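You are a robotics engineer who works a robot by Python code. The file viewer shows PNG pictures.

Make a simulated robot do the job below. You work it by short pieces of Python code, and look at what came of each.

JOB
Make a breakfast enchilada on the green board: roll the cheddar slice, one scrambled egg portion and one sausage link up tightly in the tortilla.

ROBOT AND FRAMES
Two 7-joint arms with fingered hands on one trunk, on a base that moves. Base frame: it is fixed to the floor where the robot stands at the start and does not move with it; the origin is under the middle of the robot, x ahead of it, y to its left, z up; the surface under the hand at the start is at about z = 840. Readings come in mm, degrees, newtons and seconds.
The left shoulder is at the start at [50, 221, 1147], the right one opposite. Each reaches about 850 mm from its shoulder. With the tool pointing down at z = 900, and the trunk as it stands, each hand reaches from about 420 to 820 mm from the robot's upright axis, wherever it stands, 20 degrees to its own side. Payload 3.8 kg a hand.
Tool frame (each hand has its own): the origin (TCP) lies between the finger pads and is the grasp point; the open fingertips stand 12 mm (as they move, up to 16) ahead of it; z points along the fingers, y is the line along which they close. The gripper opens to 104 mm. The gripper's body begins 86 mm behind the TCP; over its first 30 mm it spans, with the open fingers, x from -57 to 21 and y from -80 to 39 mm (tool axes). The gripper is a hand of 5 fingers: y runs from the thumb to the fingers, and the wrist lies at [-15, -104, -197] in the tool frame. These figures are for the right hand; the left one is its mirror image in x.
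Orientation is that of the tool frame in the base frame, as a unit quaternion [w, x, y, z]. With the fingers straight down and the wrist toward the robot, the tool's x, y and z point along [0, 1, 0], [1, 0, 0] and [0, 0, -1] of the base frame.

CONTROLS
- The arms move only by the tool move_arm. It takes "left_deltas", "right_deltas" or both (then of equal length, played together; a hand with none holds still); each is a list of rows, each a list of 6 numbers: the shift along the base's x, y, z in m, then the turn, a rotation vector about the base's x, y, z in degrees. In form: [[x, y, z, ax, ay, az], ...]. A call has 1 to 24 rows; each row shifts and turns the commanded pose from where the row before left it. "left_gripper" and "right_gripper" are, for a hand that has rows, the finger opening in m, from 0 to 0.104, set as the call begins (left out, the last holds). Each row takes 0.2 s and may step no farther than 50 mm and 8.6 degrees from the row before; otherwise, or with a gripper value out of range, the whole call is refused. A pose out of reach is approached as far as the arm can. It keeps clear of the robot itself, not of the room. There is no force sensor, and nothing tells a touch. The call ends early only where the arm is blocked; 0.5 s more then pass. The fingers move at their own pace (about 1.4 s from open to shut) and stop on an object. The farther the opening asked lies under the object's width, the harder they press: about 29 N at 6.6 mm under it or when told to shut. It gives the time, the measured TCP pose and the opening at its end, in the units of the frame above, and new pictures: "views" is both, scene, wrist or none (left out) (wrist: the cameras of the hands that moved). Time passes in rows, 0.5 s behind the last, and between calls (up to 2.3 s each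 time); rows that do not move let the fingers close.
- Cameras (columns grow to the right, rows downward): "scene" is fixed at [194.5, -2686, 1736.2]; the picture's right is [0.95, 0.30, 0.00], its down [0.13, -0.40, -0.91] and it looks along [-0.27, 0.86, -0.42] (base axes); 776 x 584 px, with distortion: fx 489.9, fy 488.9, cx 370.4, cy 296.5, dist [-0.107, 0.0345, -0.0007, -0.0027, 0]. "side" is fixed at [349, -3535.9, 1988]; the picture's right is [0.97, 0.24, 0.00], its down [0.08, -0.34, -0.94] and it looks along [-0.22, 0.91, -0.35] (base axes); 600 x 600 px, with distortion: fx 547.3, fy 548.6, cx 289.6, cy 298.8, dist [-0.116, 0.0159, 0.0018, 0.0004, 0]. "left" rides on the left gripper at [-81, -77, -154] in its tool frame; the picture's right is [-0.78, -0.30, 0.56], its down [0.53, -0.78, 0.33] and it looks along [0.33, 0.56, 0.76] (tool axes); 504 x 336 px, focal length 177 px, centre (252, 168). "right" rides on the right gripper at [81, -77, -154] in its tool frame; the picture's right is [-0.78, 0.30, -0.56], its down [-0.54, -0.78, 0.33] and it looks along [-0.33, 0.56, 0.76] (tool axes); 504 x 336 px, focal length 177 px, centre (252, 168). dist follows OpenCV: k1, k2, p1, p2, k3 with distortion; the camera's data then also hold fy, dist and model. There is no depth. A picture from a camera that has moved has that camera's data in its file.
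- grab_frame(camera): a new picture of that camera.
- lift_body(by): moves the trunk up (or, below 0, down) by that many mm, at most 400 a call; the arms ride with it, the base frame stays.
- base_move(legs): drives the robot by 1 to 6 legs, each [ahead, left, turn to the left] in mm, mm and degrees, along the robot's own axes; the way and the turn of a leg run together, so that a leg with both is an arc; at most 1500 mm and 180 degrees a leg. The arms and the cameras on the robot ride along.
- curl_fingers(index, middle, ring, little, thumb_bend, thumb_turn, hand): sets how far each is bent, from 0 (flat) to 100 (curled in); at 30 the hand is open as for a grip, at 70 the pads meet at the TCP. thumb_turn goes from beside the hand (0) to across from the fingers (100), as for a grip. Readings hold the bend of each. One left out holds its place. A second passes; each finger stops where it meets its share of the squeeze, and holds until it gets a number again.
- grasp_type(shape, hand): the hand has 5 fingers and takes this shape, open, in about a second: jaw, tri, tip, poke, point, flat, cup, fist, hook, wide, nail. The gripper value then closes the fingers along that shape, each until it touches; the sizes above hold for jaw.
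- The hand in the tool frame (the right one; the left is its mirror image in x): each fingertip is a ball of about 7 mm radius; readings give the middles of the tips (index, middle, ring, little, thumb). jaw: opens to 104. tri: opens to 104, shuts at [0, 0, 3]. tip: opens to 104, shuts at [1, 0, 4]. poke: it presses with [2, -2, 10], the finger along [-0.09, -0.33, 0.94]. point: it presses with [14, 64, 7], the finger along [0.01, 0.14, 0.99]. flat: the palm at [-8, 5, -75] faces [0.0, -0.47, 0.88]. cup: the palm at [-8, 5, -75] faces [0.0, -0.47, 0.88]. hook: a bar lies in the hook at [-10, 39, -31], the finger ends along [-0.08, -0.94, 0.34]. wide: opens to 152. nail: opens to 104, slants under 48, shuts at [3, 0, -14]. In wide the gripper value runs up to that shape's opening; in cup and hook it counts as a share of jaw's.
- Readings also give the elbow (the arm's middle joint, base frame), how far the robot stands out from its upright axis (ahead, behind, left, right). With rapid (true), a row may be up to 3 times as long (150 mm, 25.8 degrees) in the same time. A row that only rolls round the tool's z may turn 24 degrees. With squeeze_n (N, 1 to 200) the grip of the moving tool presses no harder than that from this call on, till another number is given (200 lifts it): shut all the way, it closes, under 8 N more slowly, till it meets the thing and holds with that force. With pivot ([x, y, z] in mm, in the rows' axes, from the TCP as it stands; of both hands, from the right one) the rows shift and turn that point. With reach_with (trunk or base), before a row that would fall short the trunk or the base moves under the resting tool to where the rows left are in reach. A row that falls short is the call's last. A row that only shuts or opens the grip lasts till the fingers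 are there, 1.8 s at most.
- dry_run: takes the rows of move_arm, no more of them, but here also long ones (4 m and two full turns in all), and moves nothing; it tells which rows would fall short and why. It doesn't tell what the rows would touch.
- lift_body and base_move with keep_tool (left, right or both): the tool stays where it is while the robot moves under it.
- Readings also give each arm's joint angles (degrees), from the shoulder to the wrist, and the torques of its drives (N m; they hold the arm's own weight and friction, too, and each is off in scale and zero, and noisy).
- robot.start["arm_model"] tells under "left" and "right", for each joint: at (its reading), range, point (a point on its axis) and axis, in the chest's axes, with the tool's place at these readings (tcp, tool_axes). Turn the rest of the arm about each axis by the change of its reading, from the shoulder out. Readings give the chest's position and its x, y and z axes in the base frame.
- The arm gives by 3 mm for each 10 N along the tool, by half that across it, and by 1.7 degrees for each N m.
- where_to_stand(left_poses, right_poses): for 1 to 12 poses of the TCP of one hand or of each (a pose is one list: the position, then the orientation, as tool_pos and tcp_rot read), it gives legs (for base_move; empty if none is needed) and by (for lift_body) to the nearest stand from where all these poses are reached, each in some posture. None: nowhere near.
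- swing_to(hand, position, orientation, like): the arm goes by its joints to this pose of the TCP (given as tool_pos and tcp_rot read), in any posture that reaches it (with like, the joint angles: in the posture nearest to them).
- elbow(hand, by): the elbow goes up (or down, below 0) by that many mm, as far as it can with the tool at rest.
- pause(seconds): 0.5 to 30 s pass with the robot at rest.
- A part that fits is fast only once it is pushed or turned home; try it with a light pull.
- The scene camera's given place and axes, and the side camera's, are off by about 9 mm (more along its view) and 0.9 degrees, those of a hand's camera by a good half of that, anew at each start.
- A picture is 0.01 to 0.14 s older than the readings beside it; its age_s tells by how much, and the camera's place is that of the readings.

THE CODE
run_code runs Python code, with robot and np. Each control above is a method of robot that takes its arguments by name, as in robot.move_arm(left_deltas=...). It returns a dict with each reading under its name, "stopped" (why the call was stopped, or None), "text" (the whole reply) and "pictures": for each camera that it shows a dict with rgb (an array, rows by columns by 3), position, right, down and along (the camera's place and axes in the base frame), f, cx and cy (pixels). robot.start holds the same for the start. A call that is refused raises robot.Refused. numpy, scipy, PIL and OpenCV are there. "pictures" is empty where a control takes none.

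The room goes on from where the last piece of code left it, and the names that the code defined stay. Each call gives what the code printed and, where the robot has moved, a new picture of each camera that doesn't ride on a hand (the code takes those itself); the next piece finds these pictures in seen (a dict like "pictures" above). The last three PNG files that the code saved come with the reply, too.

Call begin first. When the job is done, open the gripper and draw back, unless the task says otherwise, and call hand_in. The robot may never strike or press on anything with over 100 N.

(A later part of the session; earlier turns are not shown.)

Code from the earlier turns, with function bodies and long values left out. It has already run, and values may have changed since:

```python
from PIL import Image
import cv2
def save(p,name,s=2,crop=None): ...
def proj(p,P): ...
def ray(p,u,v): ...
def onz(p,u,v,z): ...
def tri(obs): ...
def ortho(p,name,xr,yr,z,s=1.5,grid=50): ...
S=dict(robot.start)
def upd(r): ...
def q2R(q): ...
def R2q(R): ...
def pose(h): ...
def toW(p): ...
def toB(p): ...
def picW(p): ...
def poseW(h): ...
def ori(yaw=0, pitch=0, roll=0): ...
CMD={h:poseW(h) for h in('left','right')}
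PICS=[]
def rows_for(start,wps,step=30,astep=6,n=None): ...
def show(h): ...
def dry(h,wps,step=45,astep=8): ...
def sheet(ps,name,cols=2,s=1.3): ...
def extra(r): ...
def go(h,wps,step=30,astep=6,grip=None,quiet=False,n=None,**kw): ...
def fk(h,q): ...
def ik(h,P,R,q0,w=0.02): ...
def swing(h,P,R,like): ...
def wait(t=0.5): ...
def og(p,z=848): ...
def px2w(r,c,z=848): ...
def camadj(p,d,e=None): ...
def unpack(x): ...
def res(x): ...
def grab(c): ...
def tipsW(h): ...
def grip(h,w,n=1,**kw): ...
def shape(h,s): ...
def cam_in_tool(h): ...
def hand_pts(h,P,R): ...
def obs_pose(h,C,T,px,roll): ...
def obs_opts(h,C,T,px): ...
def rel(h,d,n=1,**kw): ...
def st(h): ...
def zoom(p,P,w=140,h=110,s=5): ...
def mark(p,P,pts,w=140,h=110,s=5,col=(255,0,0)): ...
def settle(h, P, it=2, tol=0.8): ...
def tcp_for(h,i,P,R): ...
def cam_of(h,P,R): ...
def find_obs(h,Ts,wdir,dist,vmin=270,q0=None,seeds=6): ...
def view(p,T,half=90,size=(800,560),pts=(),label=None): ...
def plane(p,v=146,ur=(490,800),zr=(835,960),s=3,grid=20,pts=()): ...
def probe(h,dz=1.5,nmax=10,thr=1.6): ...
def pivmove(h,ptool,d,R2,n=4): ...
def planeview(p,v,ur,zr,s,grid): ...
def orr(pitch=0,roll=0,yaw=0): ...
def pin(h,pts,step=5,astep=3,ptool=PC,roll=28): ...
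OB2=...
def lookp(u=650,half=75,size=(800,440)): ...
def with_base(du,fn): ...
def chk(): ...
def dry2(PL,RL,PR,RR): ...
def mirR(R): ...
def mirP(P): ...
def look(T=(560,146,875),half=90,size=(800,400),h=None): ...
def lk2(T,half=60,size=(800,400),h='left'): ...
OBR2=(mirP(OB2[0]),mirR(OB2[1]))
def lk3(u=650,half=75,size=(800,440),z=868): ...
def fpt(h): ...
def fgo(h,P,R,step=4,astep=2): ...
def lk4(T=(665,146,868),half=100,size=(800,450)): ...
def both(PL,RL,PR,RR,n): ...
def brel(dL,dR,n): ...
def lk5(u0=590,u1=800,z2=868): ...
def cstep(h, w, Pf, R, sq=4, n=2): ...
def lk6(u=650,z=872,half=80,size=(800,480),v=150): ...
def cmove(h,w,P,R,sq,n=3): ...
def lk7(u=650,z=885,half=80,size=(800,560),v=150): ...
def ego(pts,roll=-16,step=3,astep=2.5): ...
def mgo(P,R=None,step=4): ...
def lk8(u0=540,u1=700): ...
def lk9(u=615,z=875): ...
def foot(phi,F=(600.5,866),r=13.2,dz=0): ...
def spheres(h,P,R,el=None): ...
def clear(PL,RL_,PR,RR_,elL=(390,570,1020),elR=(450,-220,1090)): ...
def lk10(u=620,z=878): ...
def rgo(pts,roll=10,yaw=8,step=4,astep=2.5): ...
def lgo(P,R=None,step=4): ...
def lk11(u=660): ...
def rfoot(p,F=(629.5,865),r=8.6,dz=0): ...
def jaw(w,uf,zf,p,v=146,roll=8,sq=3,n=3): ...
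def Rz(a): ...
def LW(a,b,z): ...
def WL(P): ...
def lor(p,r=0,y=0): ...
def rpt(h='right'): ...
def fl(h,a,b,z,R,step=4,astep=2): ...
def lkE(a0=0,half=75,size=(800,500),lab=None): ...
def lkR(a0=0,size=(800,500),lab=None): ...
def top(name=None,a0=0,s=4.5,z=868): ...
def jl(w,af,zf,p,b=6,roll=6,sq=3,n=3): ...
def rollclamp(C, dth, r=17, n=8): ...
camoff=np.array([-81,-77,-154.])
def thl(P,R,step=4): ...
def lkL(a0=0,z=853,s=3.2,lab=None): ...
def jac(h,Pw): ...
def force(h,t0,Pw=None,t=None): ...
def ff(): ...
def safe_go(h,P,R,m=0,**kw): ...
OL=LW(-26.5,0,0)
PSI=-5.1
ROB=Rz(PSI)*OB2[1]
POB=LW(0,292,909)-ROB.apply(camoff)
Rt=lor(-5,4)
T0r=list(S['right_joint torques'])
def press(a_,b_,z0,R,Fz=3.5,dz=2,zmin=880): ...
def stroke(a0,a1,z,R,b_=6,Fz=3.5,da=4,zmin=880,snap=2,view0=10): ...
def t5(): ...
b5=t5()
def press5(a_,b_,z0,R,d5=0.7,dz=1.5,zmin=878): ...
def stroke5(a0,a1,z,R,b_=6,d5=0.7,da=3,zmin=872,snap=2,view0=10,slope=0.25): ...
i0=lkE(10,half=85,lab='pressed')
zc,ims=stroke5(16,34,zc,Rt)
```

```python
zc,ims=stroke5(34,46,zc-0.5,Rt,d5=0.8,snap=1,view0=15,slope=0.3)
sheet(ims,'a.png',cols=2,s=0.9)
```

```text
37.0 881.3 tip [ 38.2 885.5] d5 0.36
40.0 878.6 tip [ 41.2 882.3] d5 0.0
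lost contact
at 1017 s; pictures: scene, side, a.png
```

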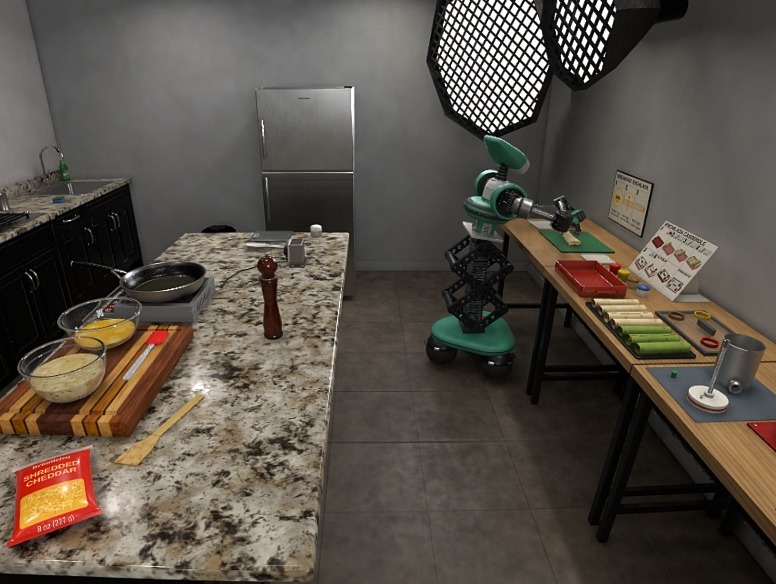

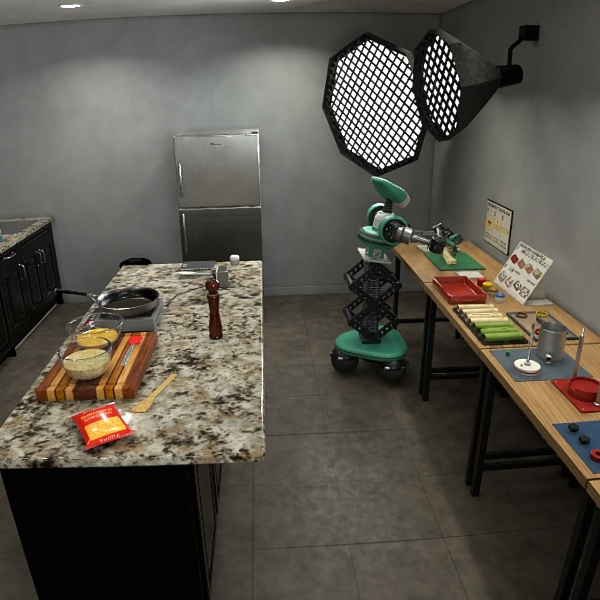

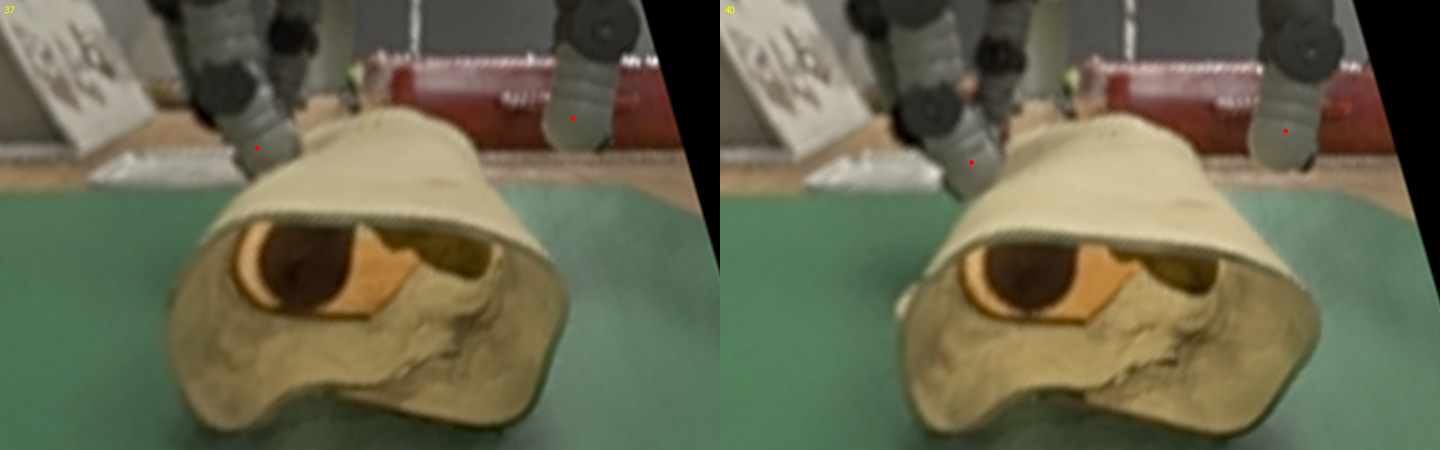

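```python
def lift_top(a0=10,u=640):
    rel('right',(5,0,45),n=4)
    safe_go('right',(u,55,965),orr(-30,8))
    return top('a.png',a0=a0,z=870)
lift_top()
lkE(10,half=85,size=(900,560)).save('b.png')
```

```text
cam L [  49.  -36. 1154.]
at 1019 s; pictures: scene, side, a.png, b.png
```

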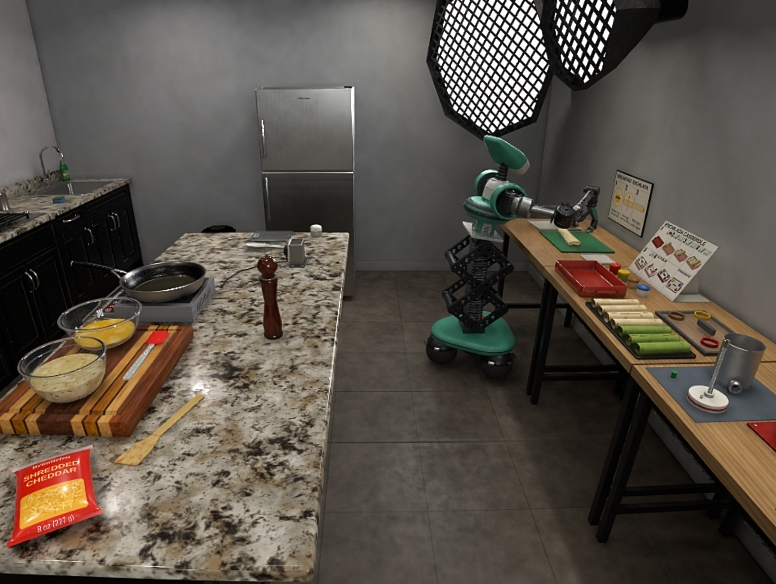

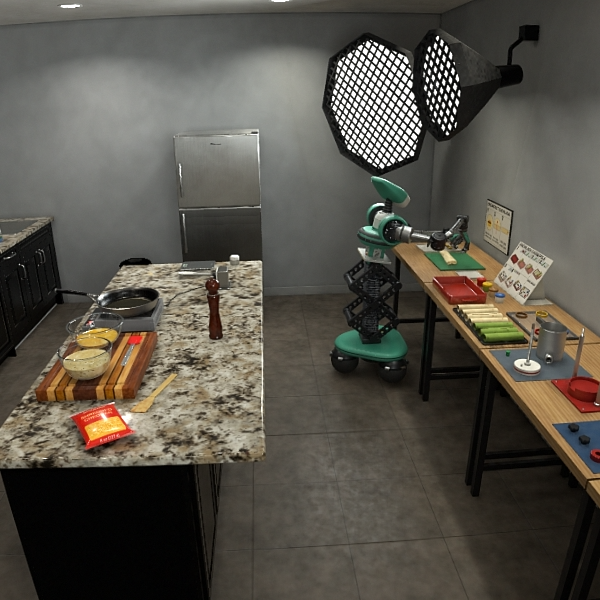

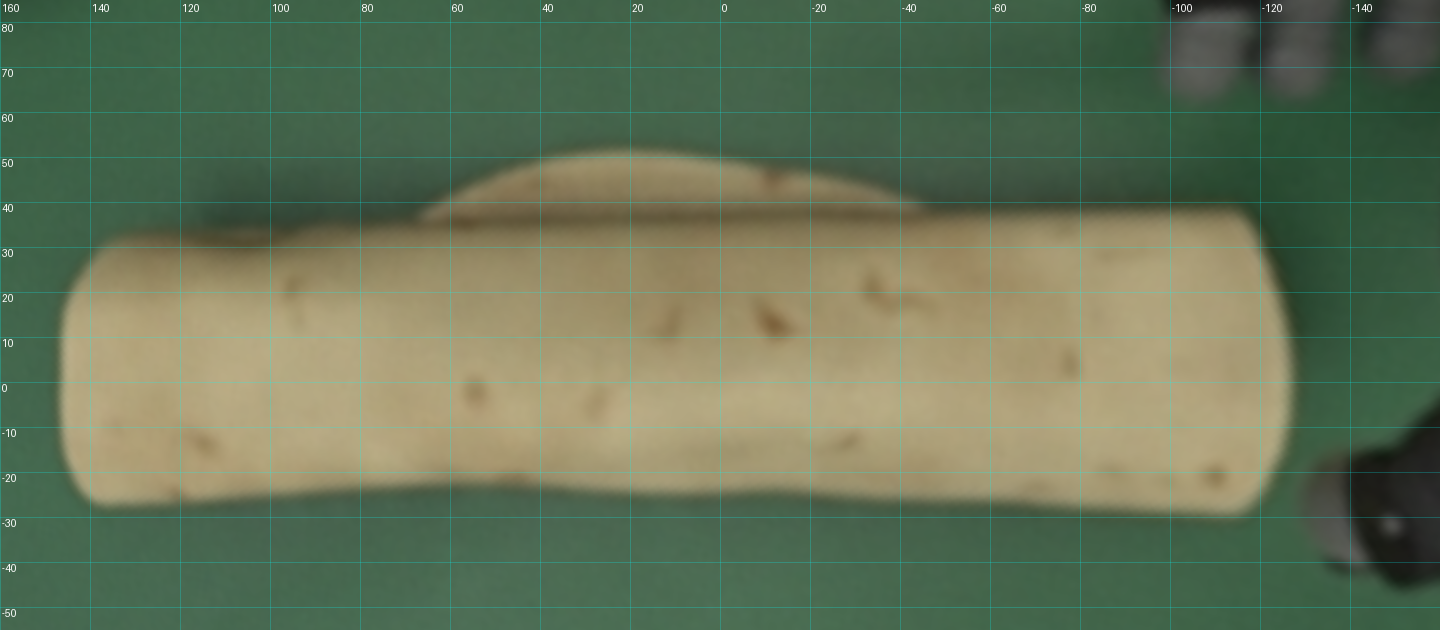

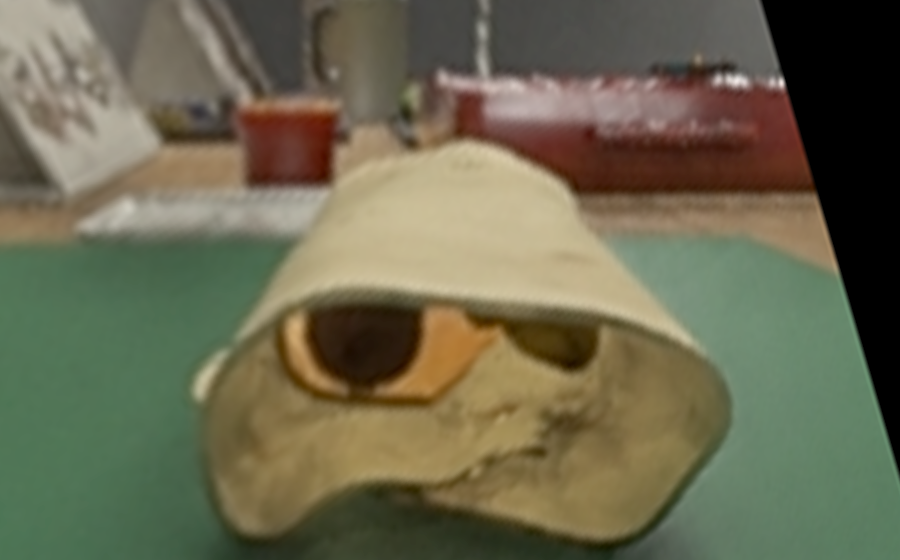

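```python
def wallview(p,u=948,vr=(-150,450),zr=(840,1300),s=1.7):
    ys=np.arange(vr[1],vr[0],-1/s); zs=np.arange(zr[1],zr[0],-1/s)
    Z,Y=np.meshgrid(zs,ys,indexing='ij')
    uv=proj(p,np.stack([np.full_like(Y,u),Y,Z],-1)).astype(np.float32)
    return Image.fromarray(cv2.remap(np.asarray(p['rgb']).astype(np.uint8),uv[...,0],uv[...,1],cv2.INTER_CUBIC))
sheet([wallview(PICS[112],s=1.3),wallview(PICS[203],s=1.3)],'card.png',cols=2,s=1)
```

```text
at 1019 s; pictures: card.png
```

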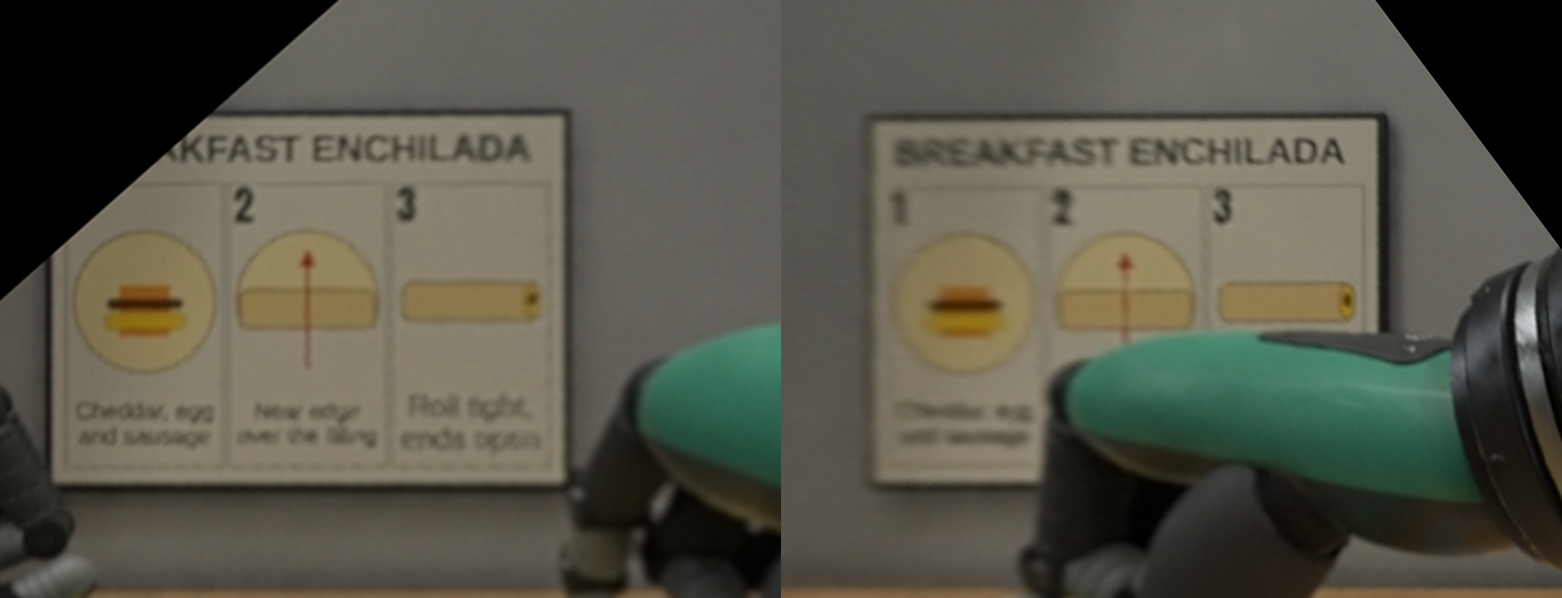

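```python
Rt=lor(-5,4)
safe_go('right',LW(20,6,935)-Rt.apply(fpt('right')),Rt)
fl('right',20,6,903,Rt,step=10)
b5=t5(); print('base',b5)
zc=press5(20,6,893,Rt,d5=0.8)
i0=lkE(15,half=85,lab='pressed')
zc,ims=stroke5(20,47,zc,Rt,d5=0.9,snap=2,view0=15,slope=0.15)
sheet([i0]+ims+[lkE(15,half=85,lab='end')],'a.png',cols=3,s=0.66)
```

```text
right tips L [[19.0, 14.2, 904.5], [18.3, -1.4, 903.5], [19.6, -19.4, 906.2], [-55.5, 8.5, 912.1]] w 59.6 tq [14.48, -0.88, 8.89, 0.14, -0.8, 0.0, -0.16]
base -0.8
z 884.0 d5 0.83
right tips L [[20.8, 14.6, 890.7], [21.0, -1.8, 890.1], [21.3, -19.0, 892.5], [-53.8, 8.9, 897.3]] w 59.5 tq [10.63, -0.21, 5.36, -0.37, 0.03, -0.37, -0.21]
23.0 883.5 tip [ 21.5 890.6] d5 0.82
26.0 882.8 tip [ 26.6 890.4] d5 1.05
29.0 882.9 tip [ 29.8 890.2] d5 1.11
32.0 883.3 tip [ 32.  889.5] d5 1.03
35.0 883.4 tip [ 33.8 889.1] d5 0.98
38.0 883.3 tip [ 38.7 889.2] d5 0.92
41.0 882.9 tip [ 41.1 887.9] d5 1.12
44.0 883.3 tip [ 44.1 887. ] d5 0.71
47.0 882.1 tip [ 47.2 887.2] d5 0.64
at 1036 s; pictures: scene, side, a.png
```

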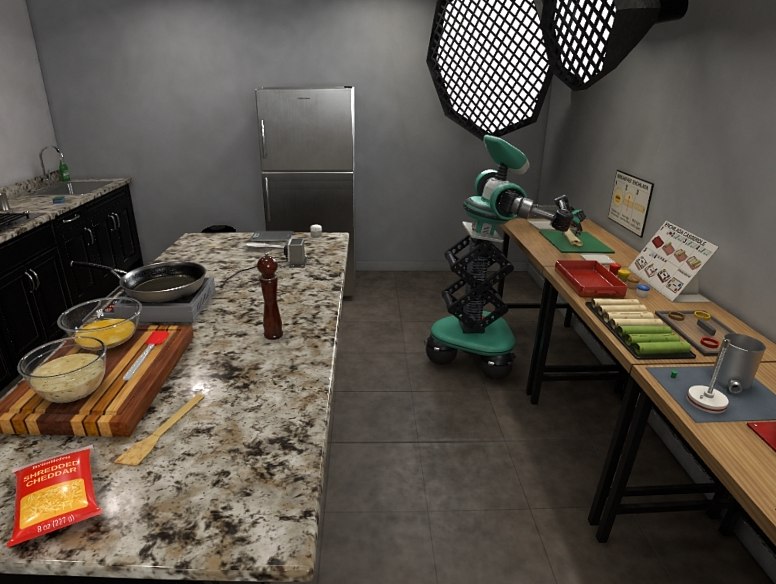

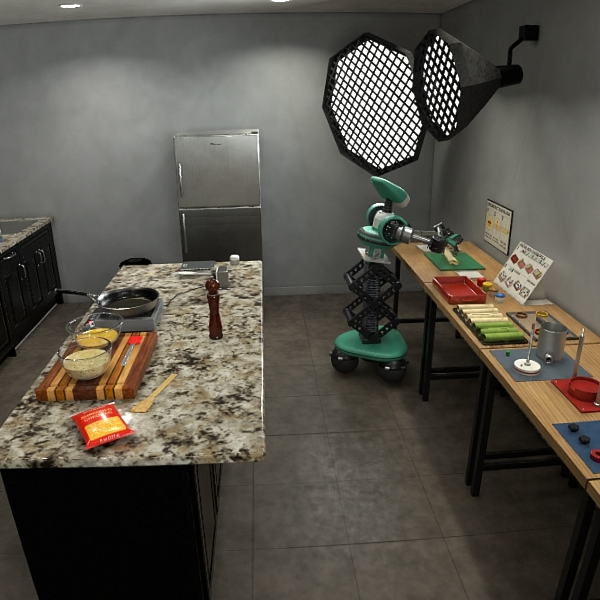

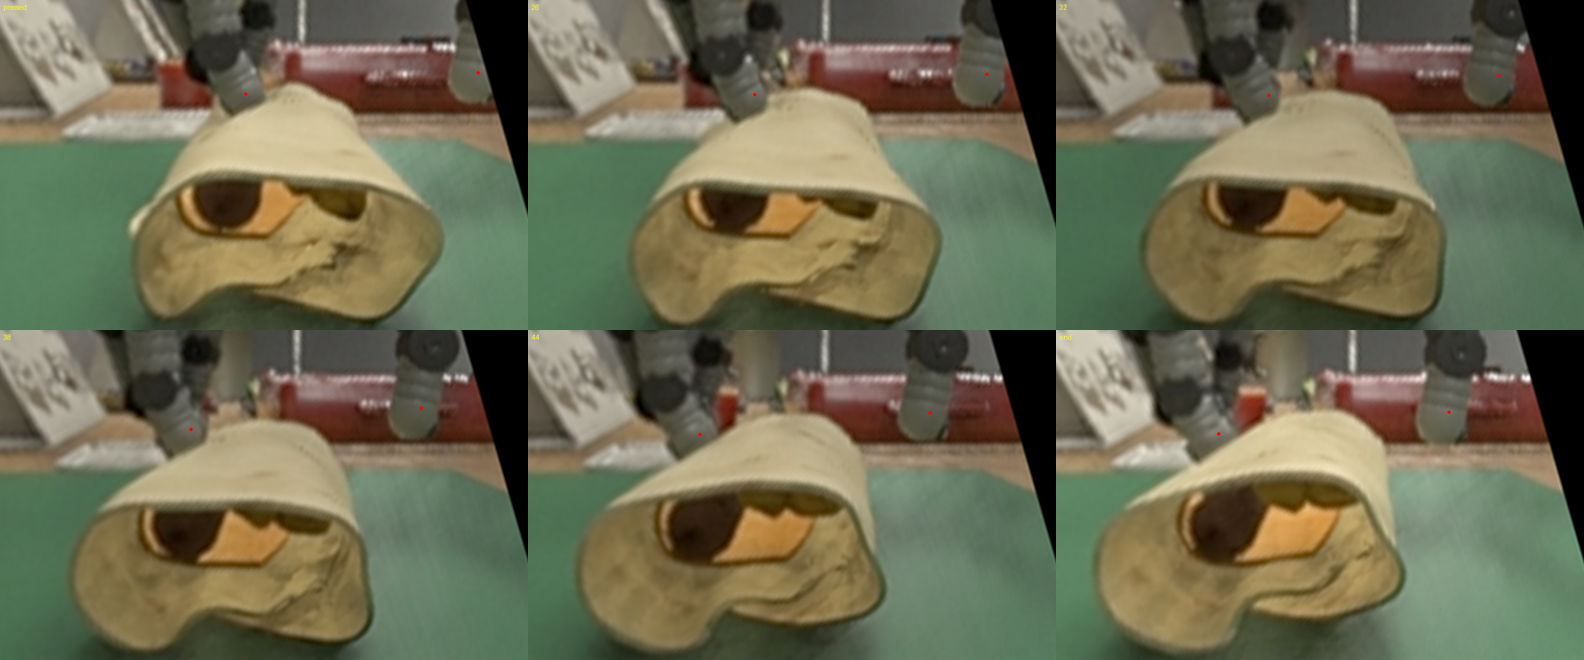

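```python
Pf=CMD['right'][0]+CMD['right'][1].apply(fpt('right')); print(np.round(WL(Pf),1))
af,bf,zf=WL(Pf)
ims=[]
fl('right',af,bf,zf,lor(-20,4),step=3,astep=2)
jl(38,af,zf,-20,b=bf,roll=4,sq=3,n=6)
ims.append(lkE(20,half=85,lab='over'))
for p in (-10,-3,4):
    fl('right',af,bf,zf,lor(p,4),step=2,astep=1.5)
    ims.append(lkE(20,half=85,lab=p))
sheet(ims,'a.png',cols=2,s=0.9)
```

```text
[ 47.    6.  882.1]
right tips L [[48.1, 15.6, 888.6], [47.3, -1.2, 886.9], [49.0, -18.2, 888.5], [-22.2, 9.9, 912.8]] w 58.9 tq [12.9, -0.86, 6.61, 0.38, 0.01, -0.15, -0.17]
right tips L [[49.0, 15.9, 884.8], [48.8, -1.9, 884.6], [49.9, -18.3, 885.7], [-1.3, 9.5, 902.9]] w 38.4 tq [13.23, -0.11, 6.08, 0.53, -0.02, -0.21, -0.16]
right tips L [[48.3, 15.4, 885.1], [48.0, -2.0, 884.3], [49.0, -18.8, 886.1], [-4.4, 9.0, 894.3]] w 38.4 tq [11.56, 0.04, 6.14, 0.33, 0.05, -0.32, -0.2]
right tips L [[48.2, 16.1, 885.9], [47.9, -1.3, 885.2], [48.8, -18.0, 887.1], [-5.3, 9.7, 888.5]] w 38.3 tq [12.45, 0.6, 6.5, -0.52, -0.13, -0.19, -0.2]
right tips L [[47.1, 16.3, 886.2], [46.9, -1.1, 885.4], [47.5, -17.9, 887.4], [-6.3, 9.9, 882.4]] w 38.4 tq [12.68, -0.43, 7.33, -0.32, -0.59, 0.02, -0.17]
at 1045 s; pictures: scene, side, a.png
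```

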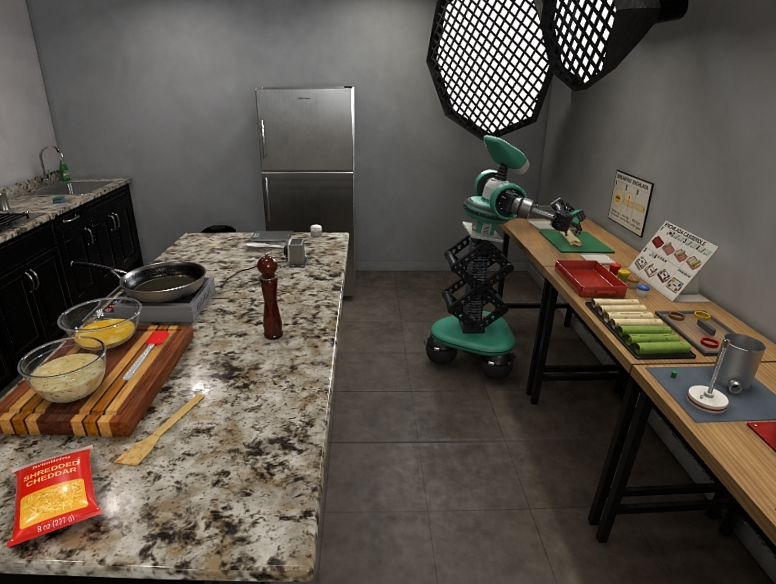

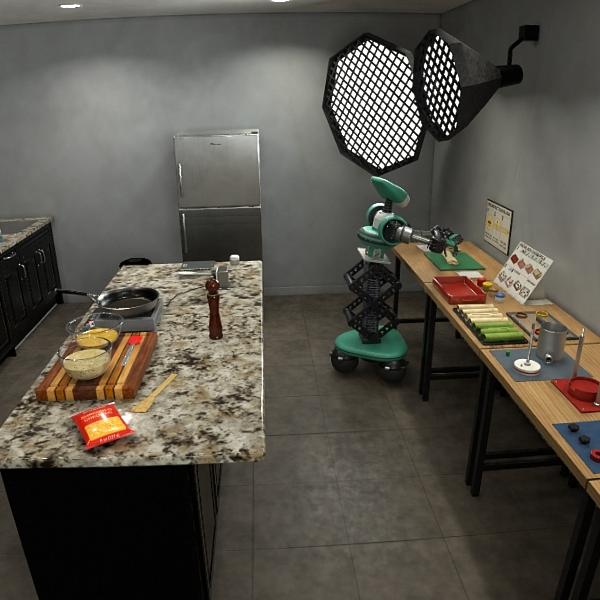

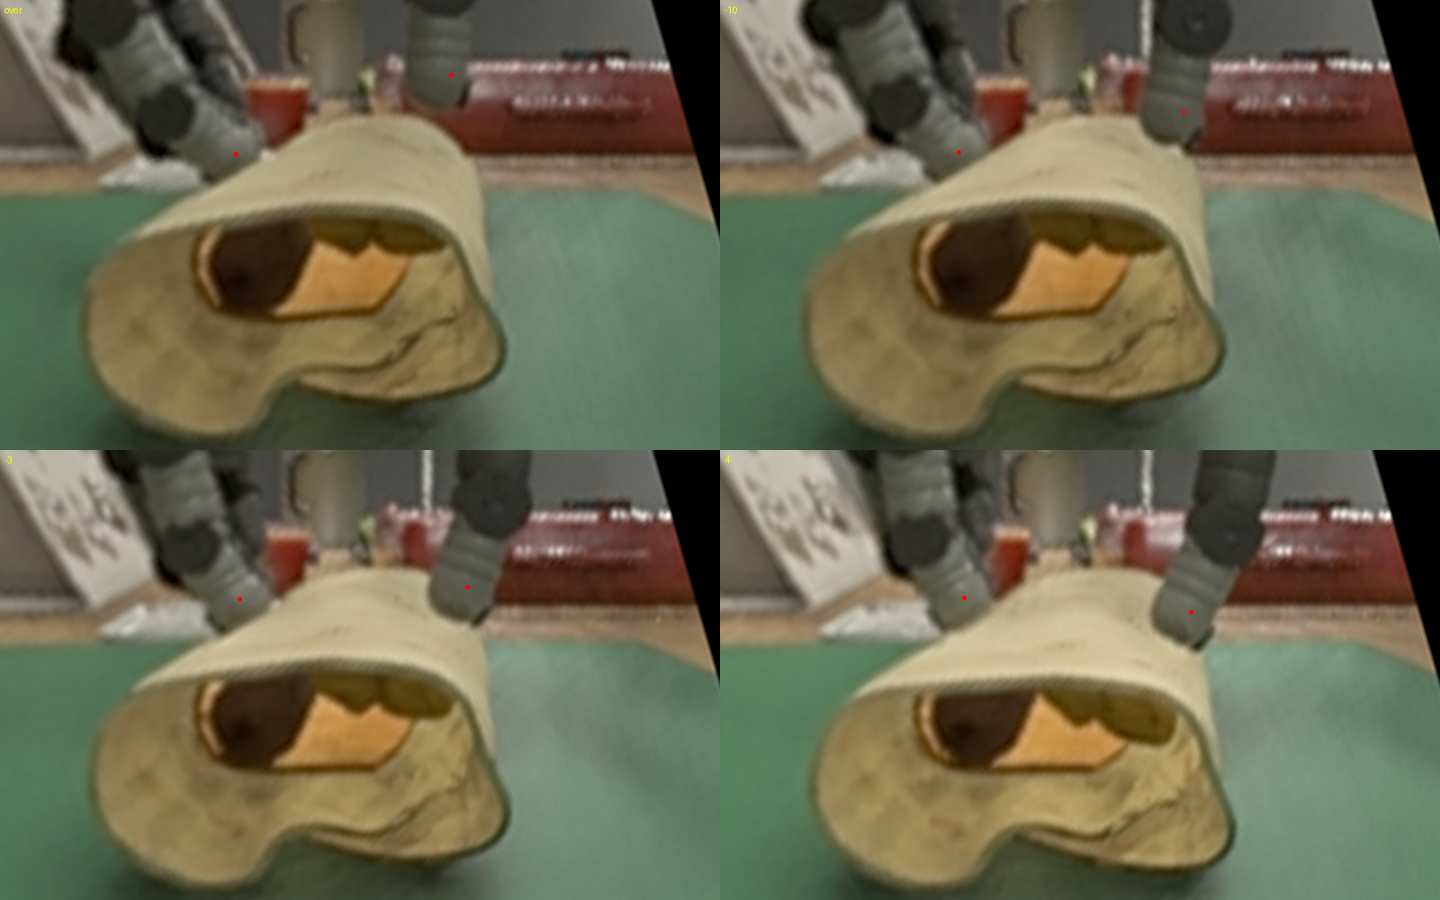

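```python
ims=[]
for p,zz in ((11,882),(18,882)):
    fl('right',af,bf,zz,lor(p,4),step=2,astep=1.5)
    ims+= [lkE(20,half=85,lab=p),lkR(20)]
sheet(ims,'a.png',cols=2,s=0.9)
```

```text
right tips L [[46.0, 17.0, 887.2], [47.4, -0.3, 886.3], [46.4, -17.2, 888.5], [-7.3, 10.4, 878.4]] w 40.5 tq [10.76, 1.33, 5.89, -0.77, -0.45, -0.31, -0.2]
right tips L [[44.1, 16.1, 888.2], [44.5, -0.9, 886.9], [40.7, -18.6, 888.1], [-3.5, 11.0, 874.4]] w 37.3 tq [9.88, 0.24, 4.84, -0.48, 0.07, -0.11, -0.2]
at 1048 s; pictures: scene, side, a.png
```

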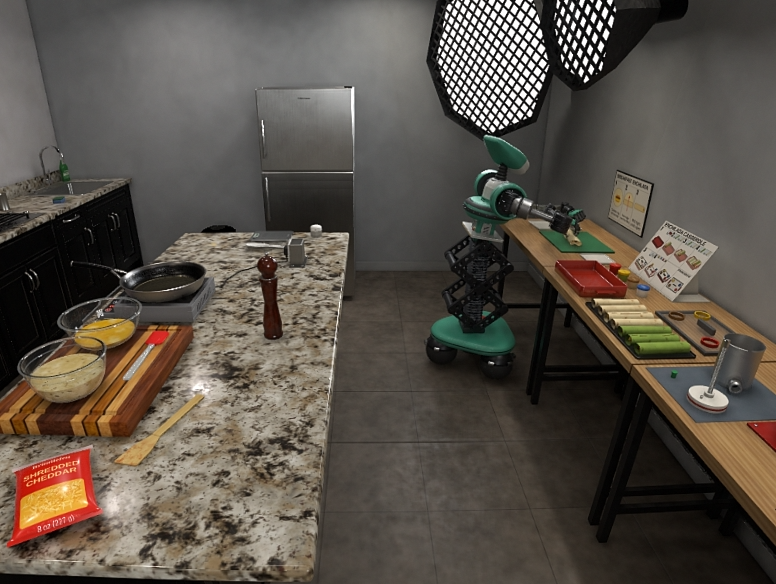

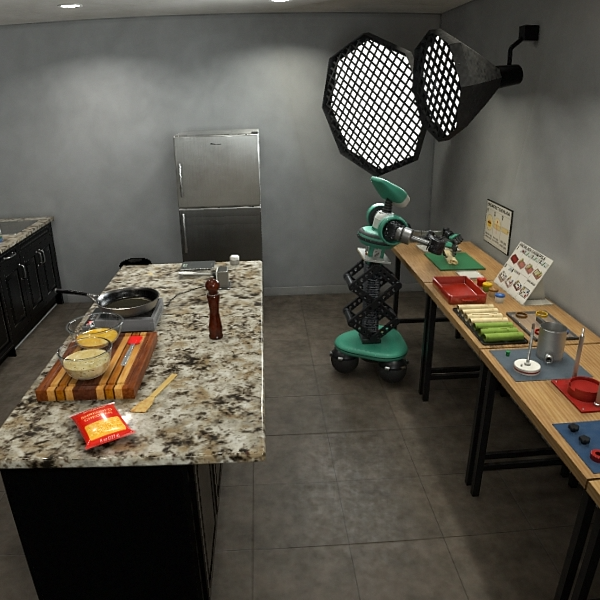

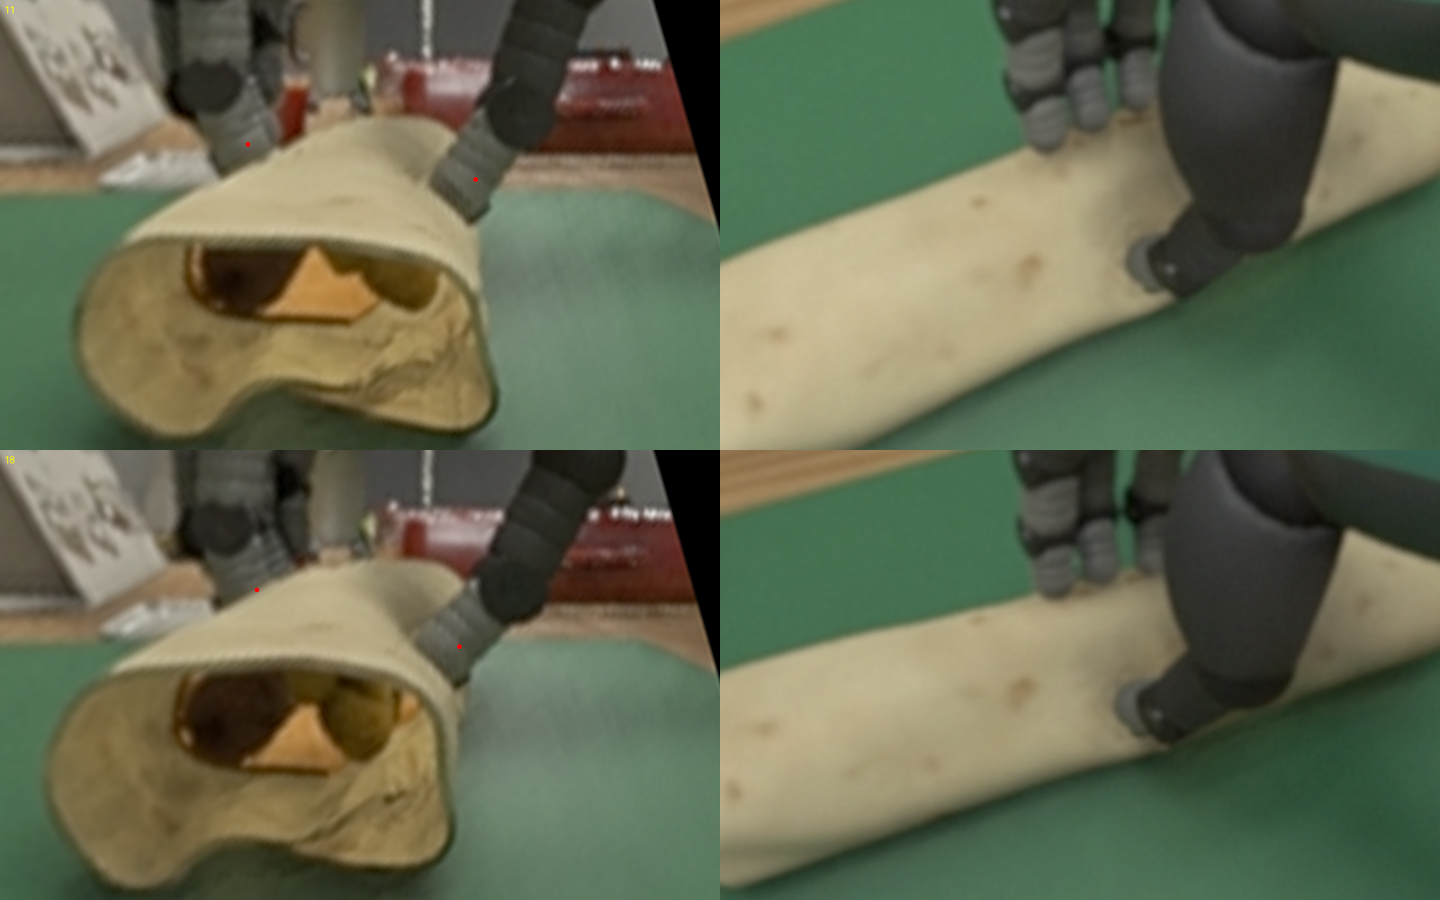

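```python
jl(56,af,zf+1,14,b=bf,roll=4,sq=3,n=6)
ims=[lkE(25,half=85,lab='thumb off')]
rel('right',(2,0,14),n=4)
ims+=[lkE(25,half=85,lab='free')]
sheet(ims,'b.png',cols=2,s=0.9)
rel('right',(3,0,35),n=3)
safe_go('right',(655,55,965),orr(-30,8))
top('a.png',a0=20,z=870)
```

```text
right tips L [[48.7, 14.9, 887.3], [48.6, -0.7, 885.7], [47.5, -18.6, 889.3], [-22.5, 8.6, 871.0]] w 56.4 tq [12.07, -0.73, 7.17, 0.96, -0.36, -0.06, -0.19]
cam L [  64.  -35. 1156.]
at 1055 s; pictures: scene, side, b.png, a.png
```

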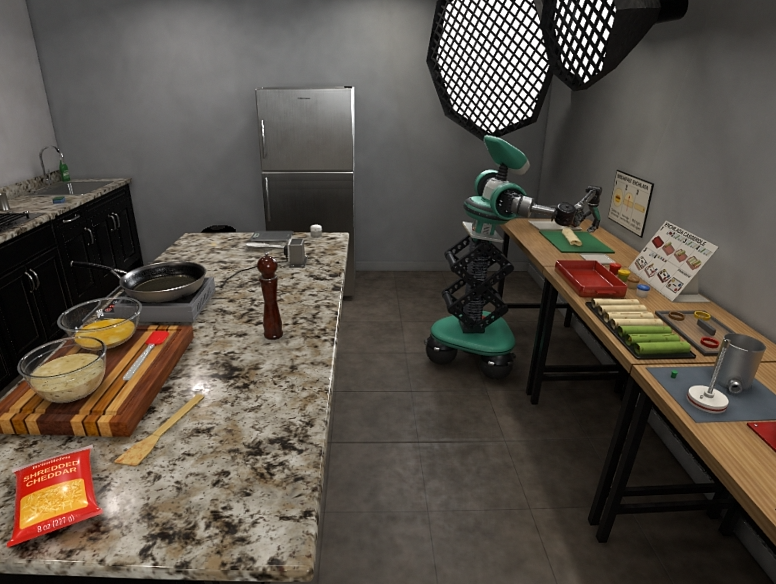

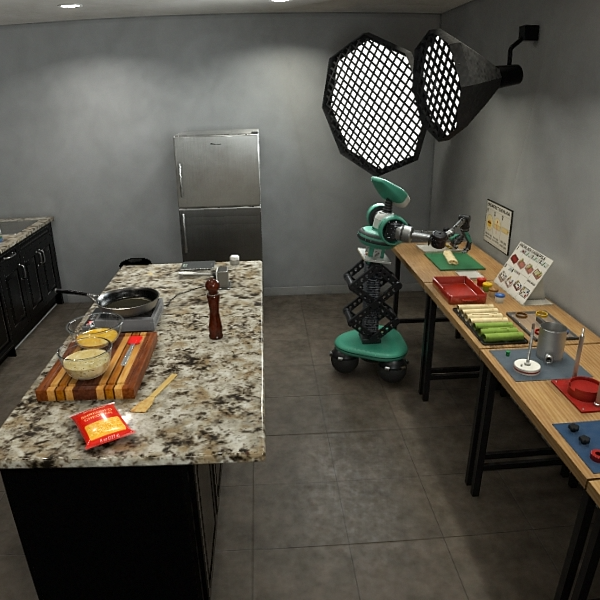

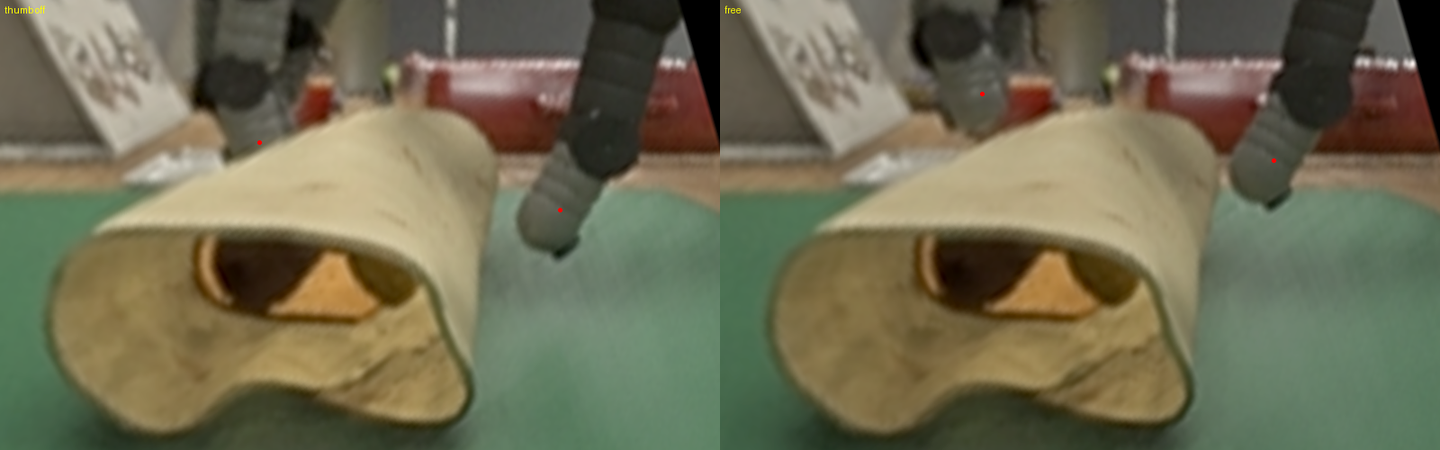

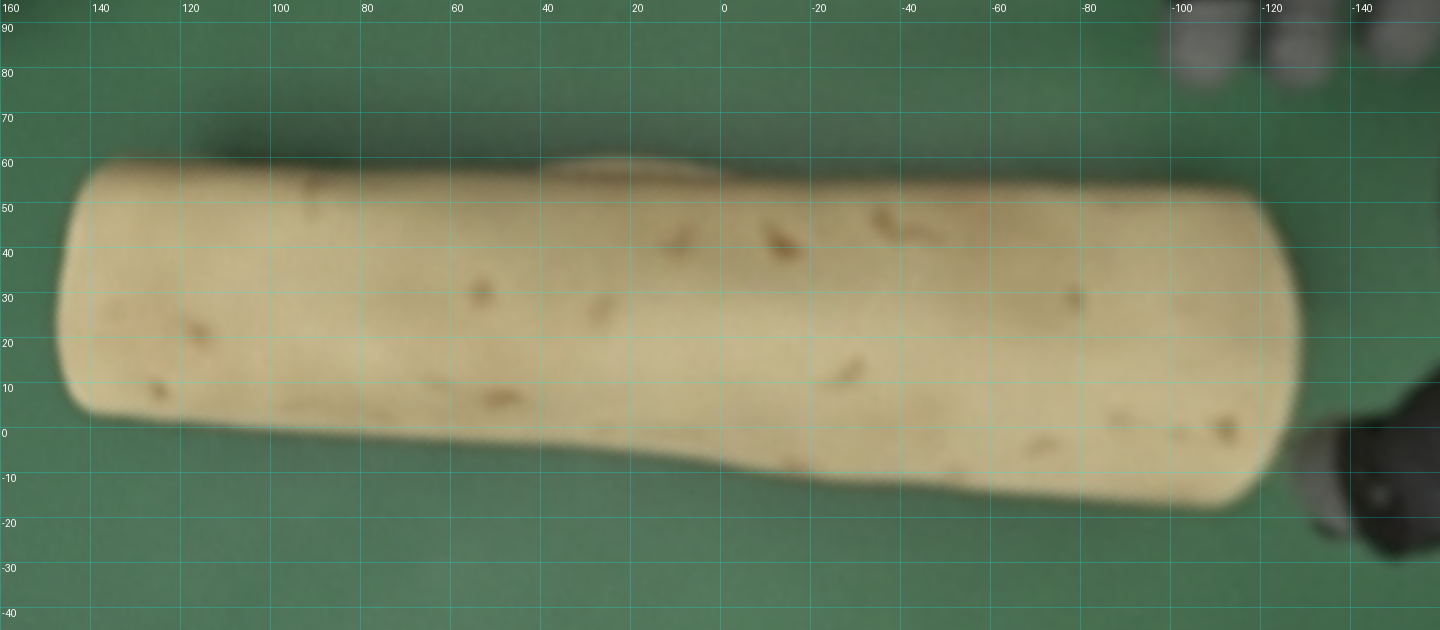

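```python
OL=LW(23,0,0); PSI=-8.0; print(OL)
ROR=Rz(PSI)*OBR2[1]; camoffR=np.array([81,-77,-154.])
POR=LW(0,-280,908)-ROR.apply(camoffR); print(np.round(POR), np.round(OBR2[1].apply(camoffR)))
shape('right','fist')
dry('right',[(POR+[0,0,60],ROR),(POR,ROR)])
```

```text
[634.4089445  152.95543117   0.        ]
[745.  -8. 896.] [-132. -136.   12.]
every row is in reach
right fingertips at the last pose, as now bent (base frame): [[691.0, 174.0, 925.0], [706.0, 173.0, 930.0], [717.0, 167.0, 941.0], [726.0, 163.0, 946.0], [683.0, 217.0, 913.0]]
at 1056 s; pictures: scene, side
```

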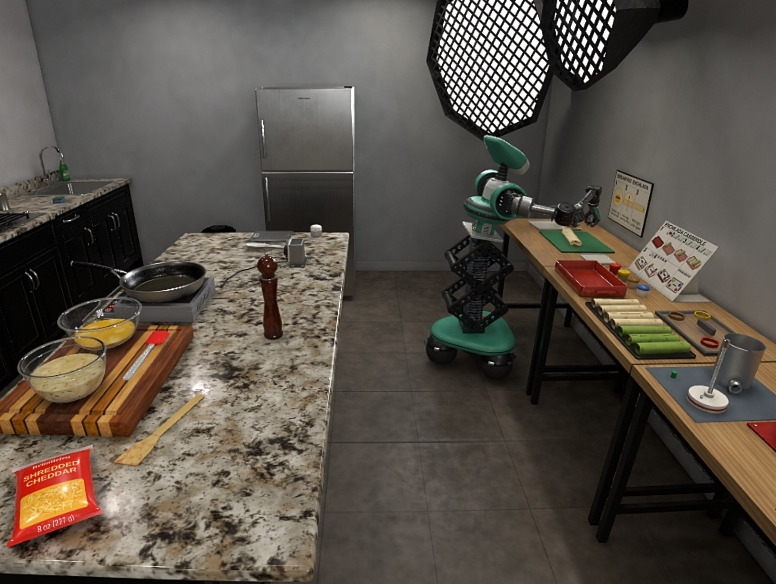

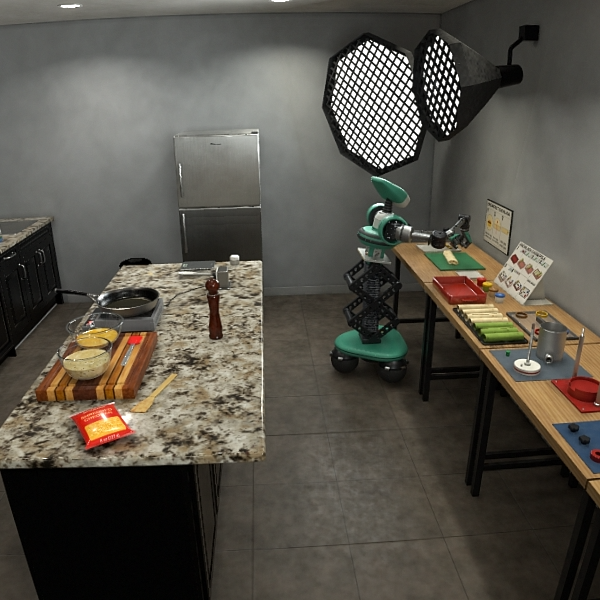

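```python
safe_go('right',POR+[0,0,65],ROR)
safe_go('right',POR+[0,0,1],ROR,step=15)
def lkE2(a0=0,half=85,size=(800,500),lab=None):
    b=grab('right'); return view(b,LW(a0,-15,868),half,size,label=lab)
sheet([lkE(0,half=85),lkE2(0)],'a.png',cols=2,s=1)
```

```text
at 1062 s; pictures: scene, side, a.png
```

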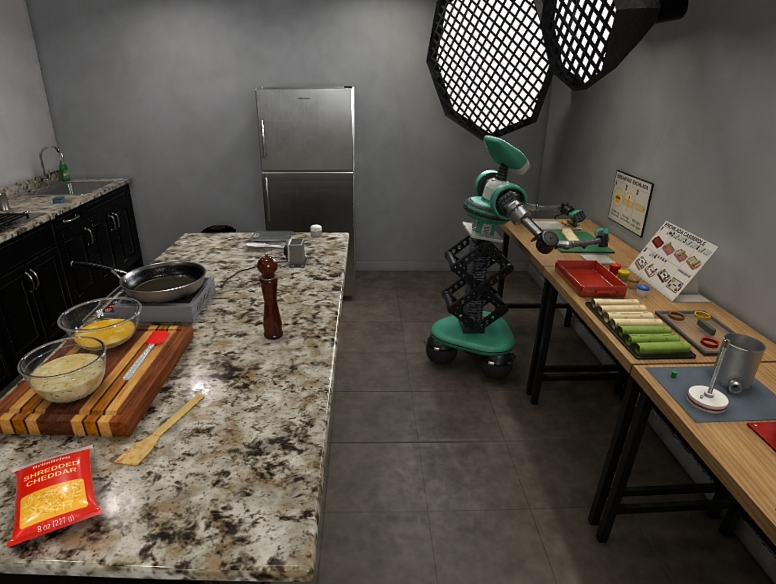

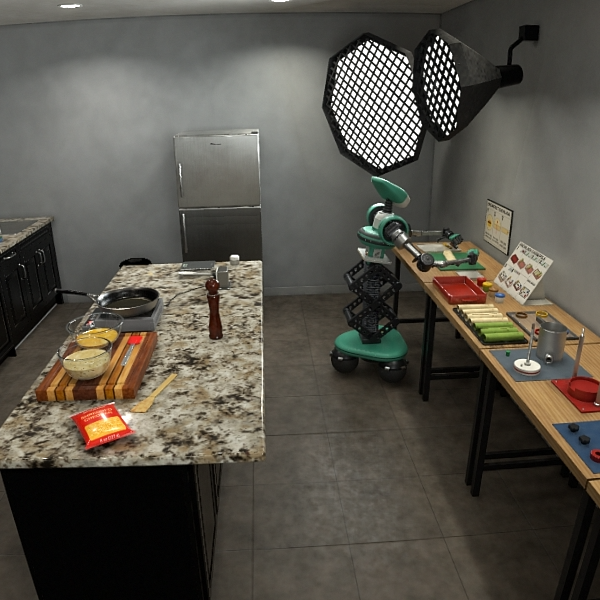

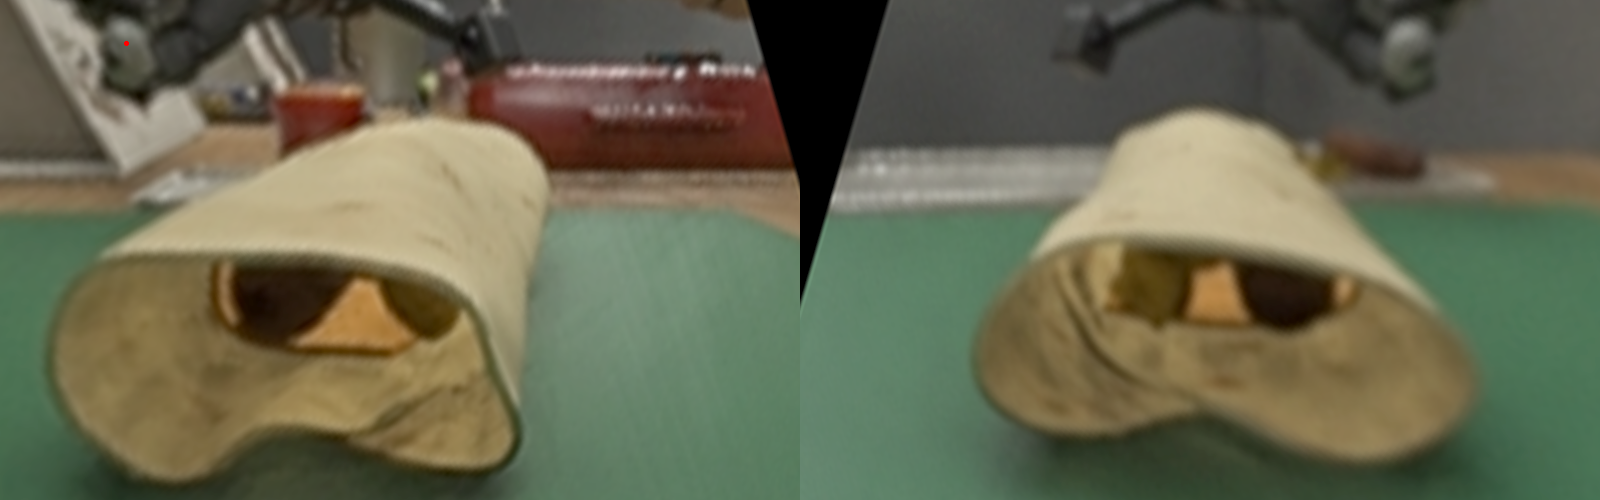

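```python
safe_go('left',(745,305,955),OB2[1])
shape('left','tri'); grip('left',92)
R=lor(5,-6); Pc=LW(0,-100,869)
print(clear(Pc,R,*CMD['right']))
dry('left',[((660,220,960),lor(0,-10)),(Pc+[0,0,75],R),(Pc,R)])
```

```text
(np.float64(81.7), 'body', 'body')
every row is in reach
left fingertips at the last pose, as now bent (base frame): [[631.0, 238.0, 873.0], [630.0, 256.0, 871.0], [562.0, 267.0, 923.0], [559.0, 279.0, 928.0], [527.0, 230.0, 864.0]]
at 1065 s; pictures: scene, side
```

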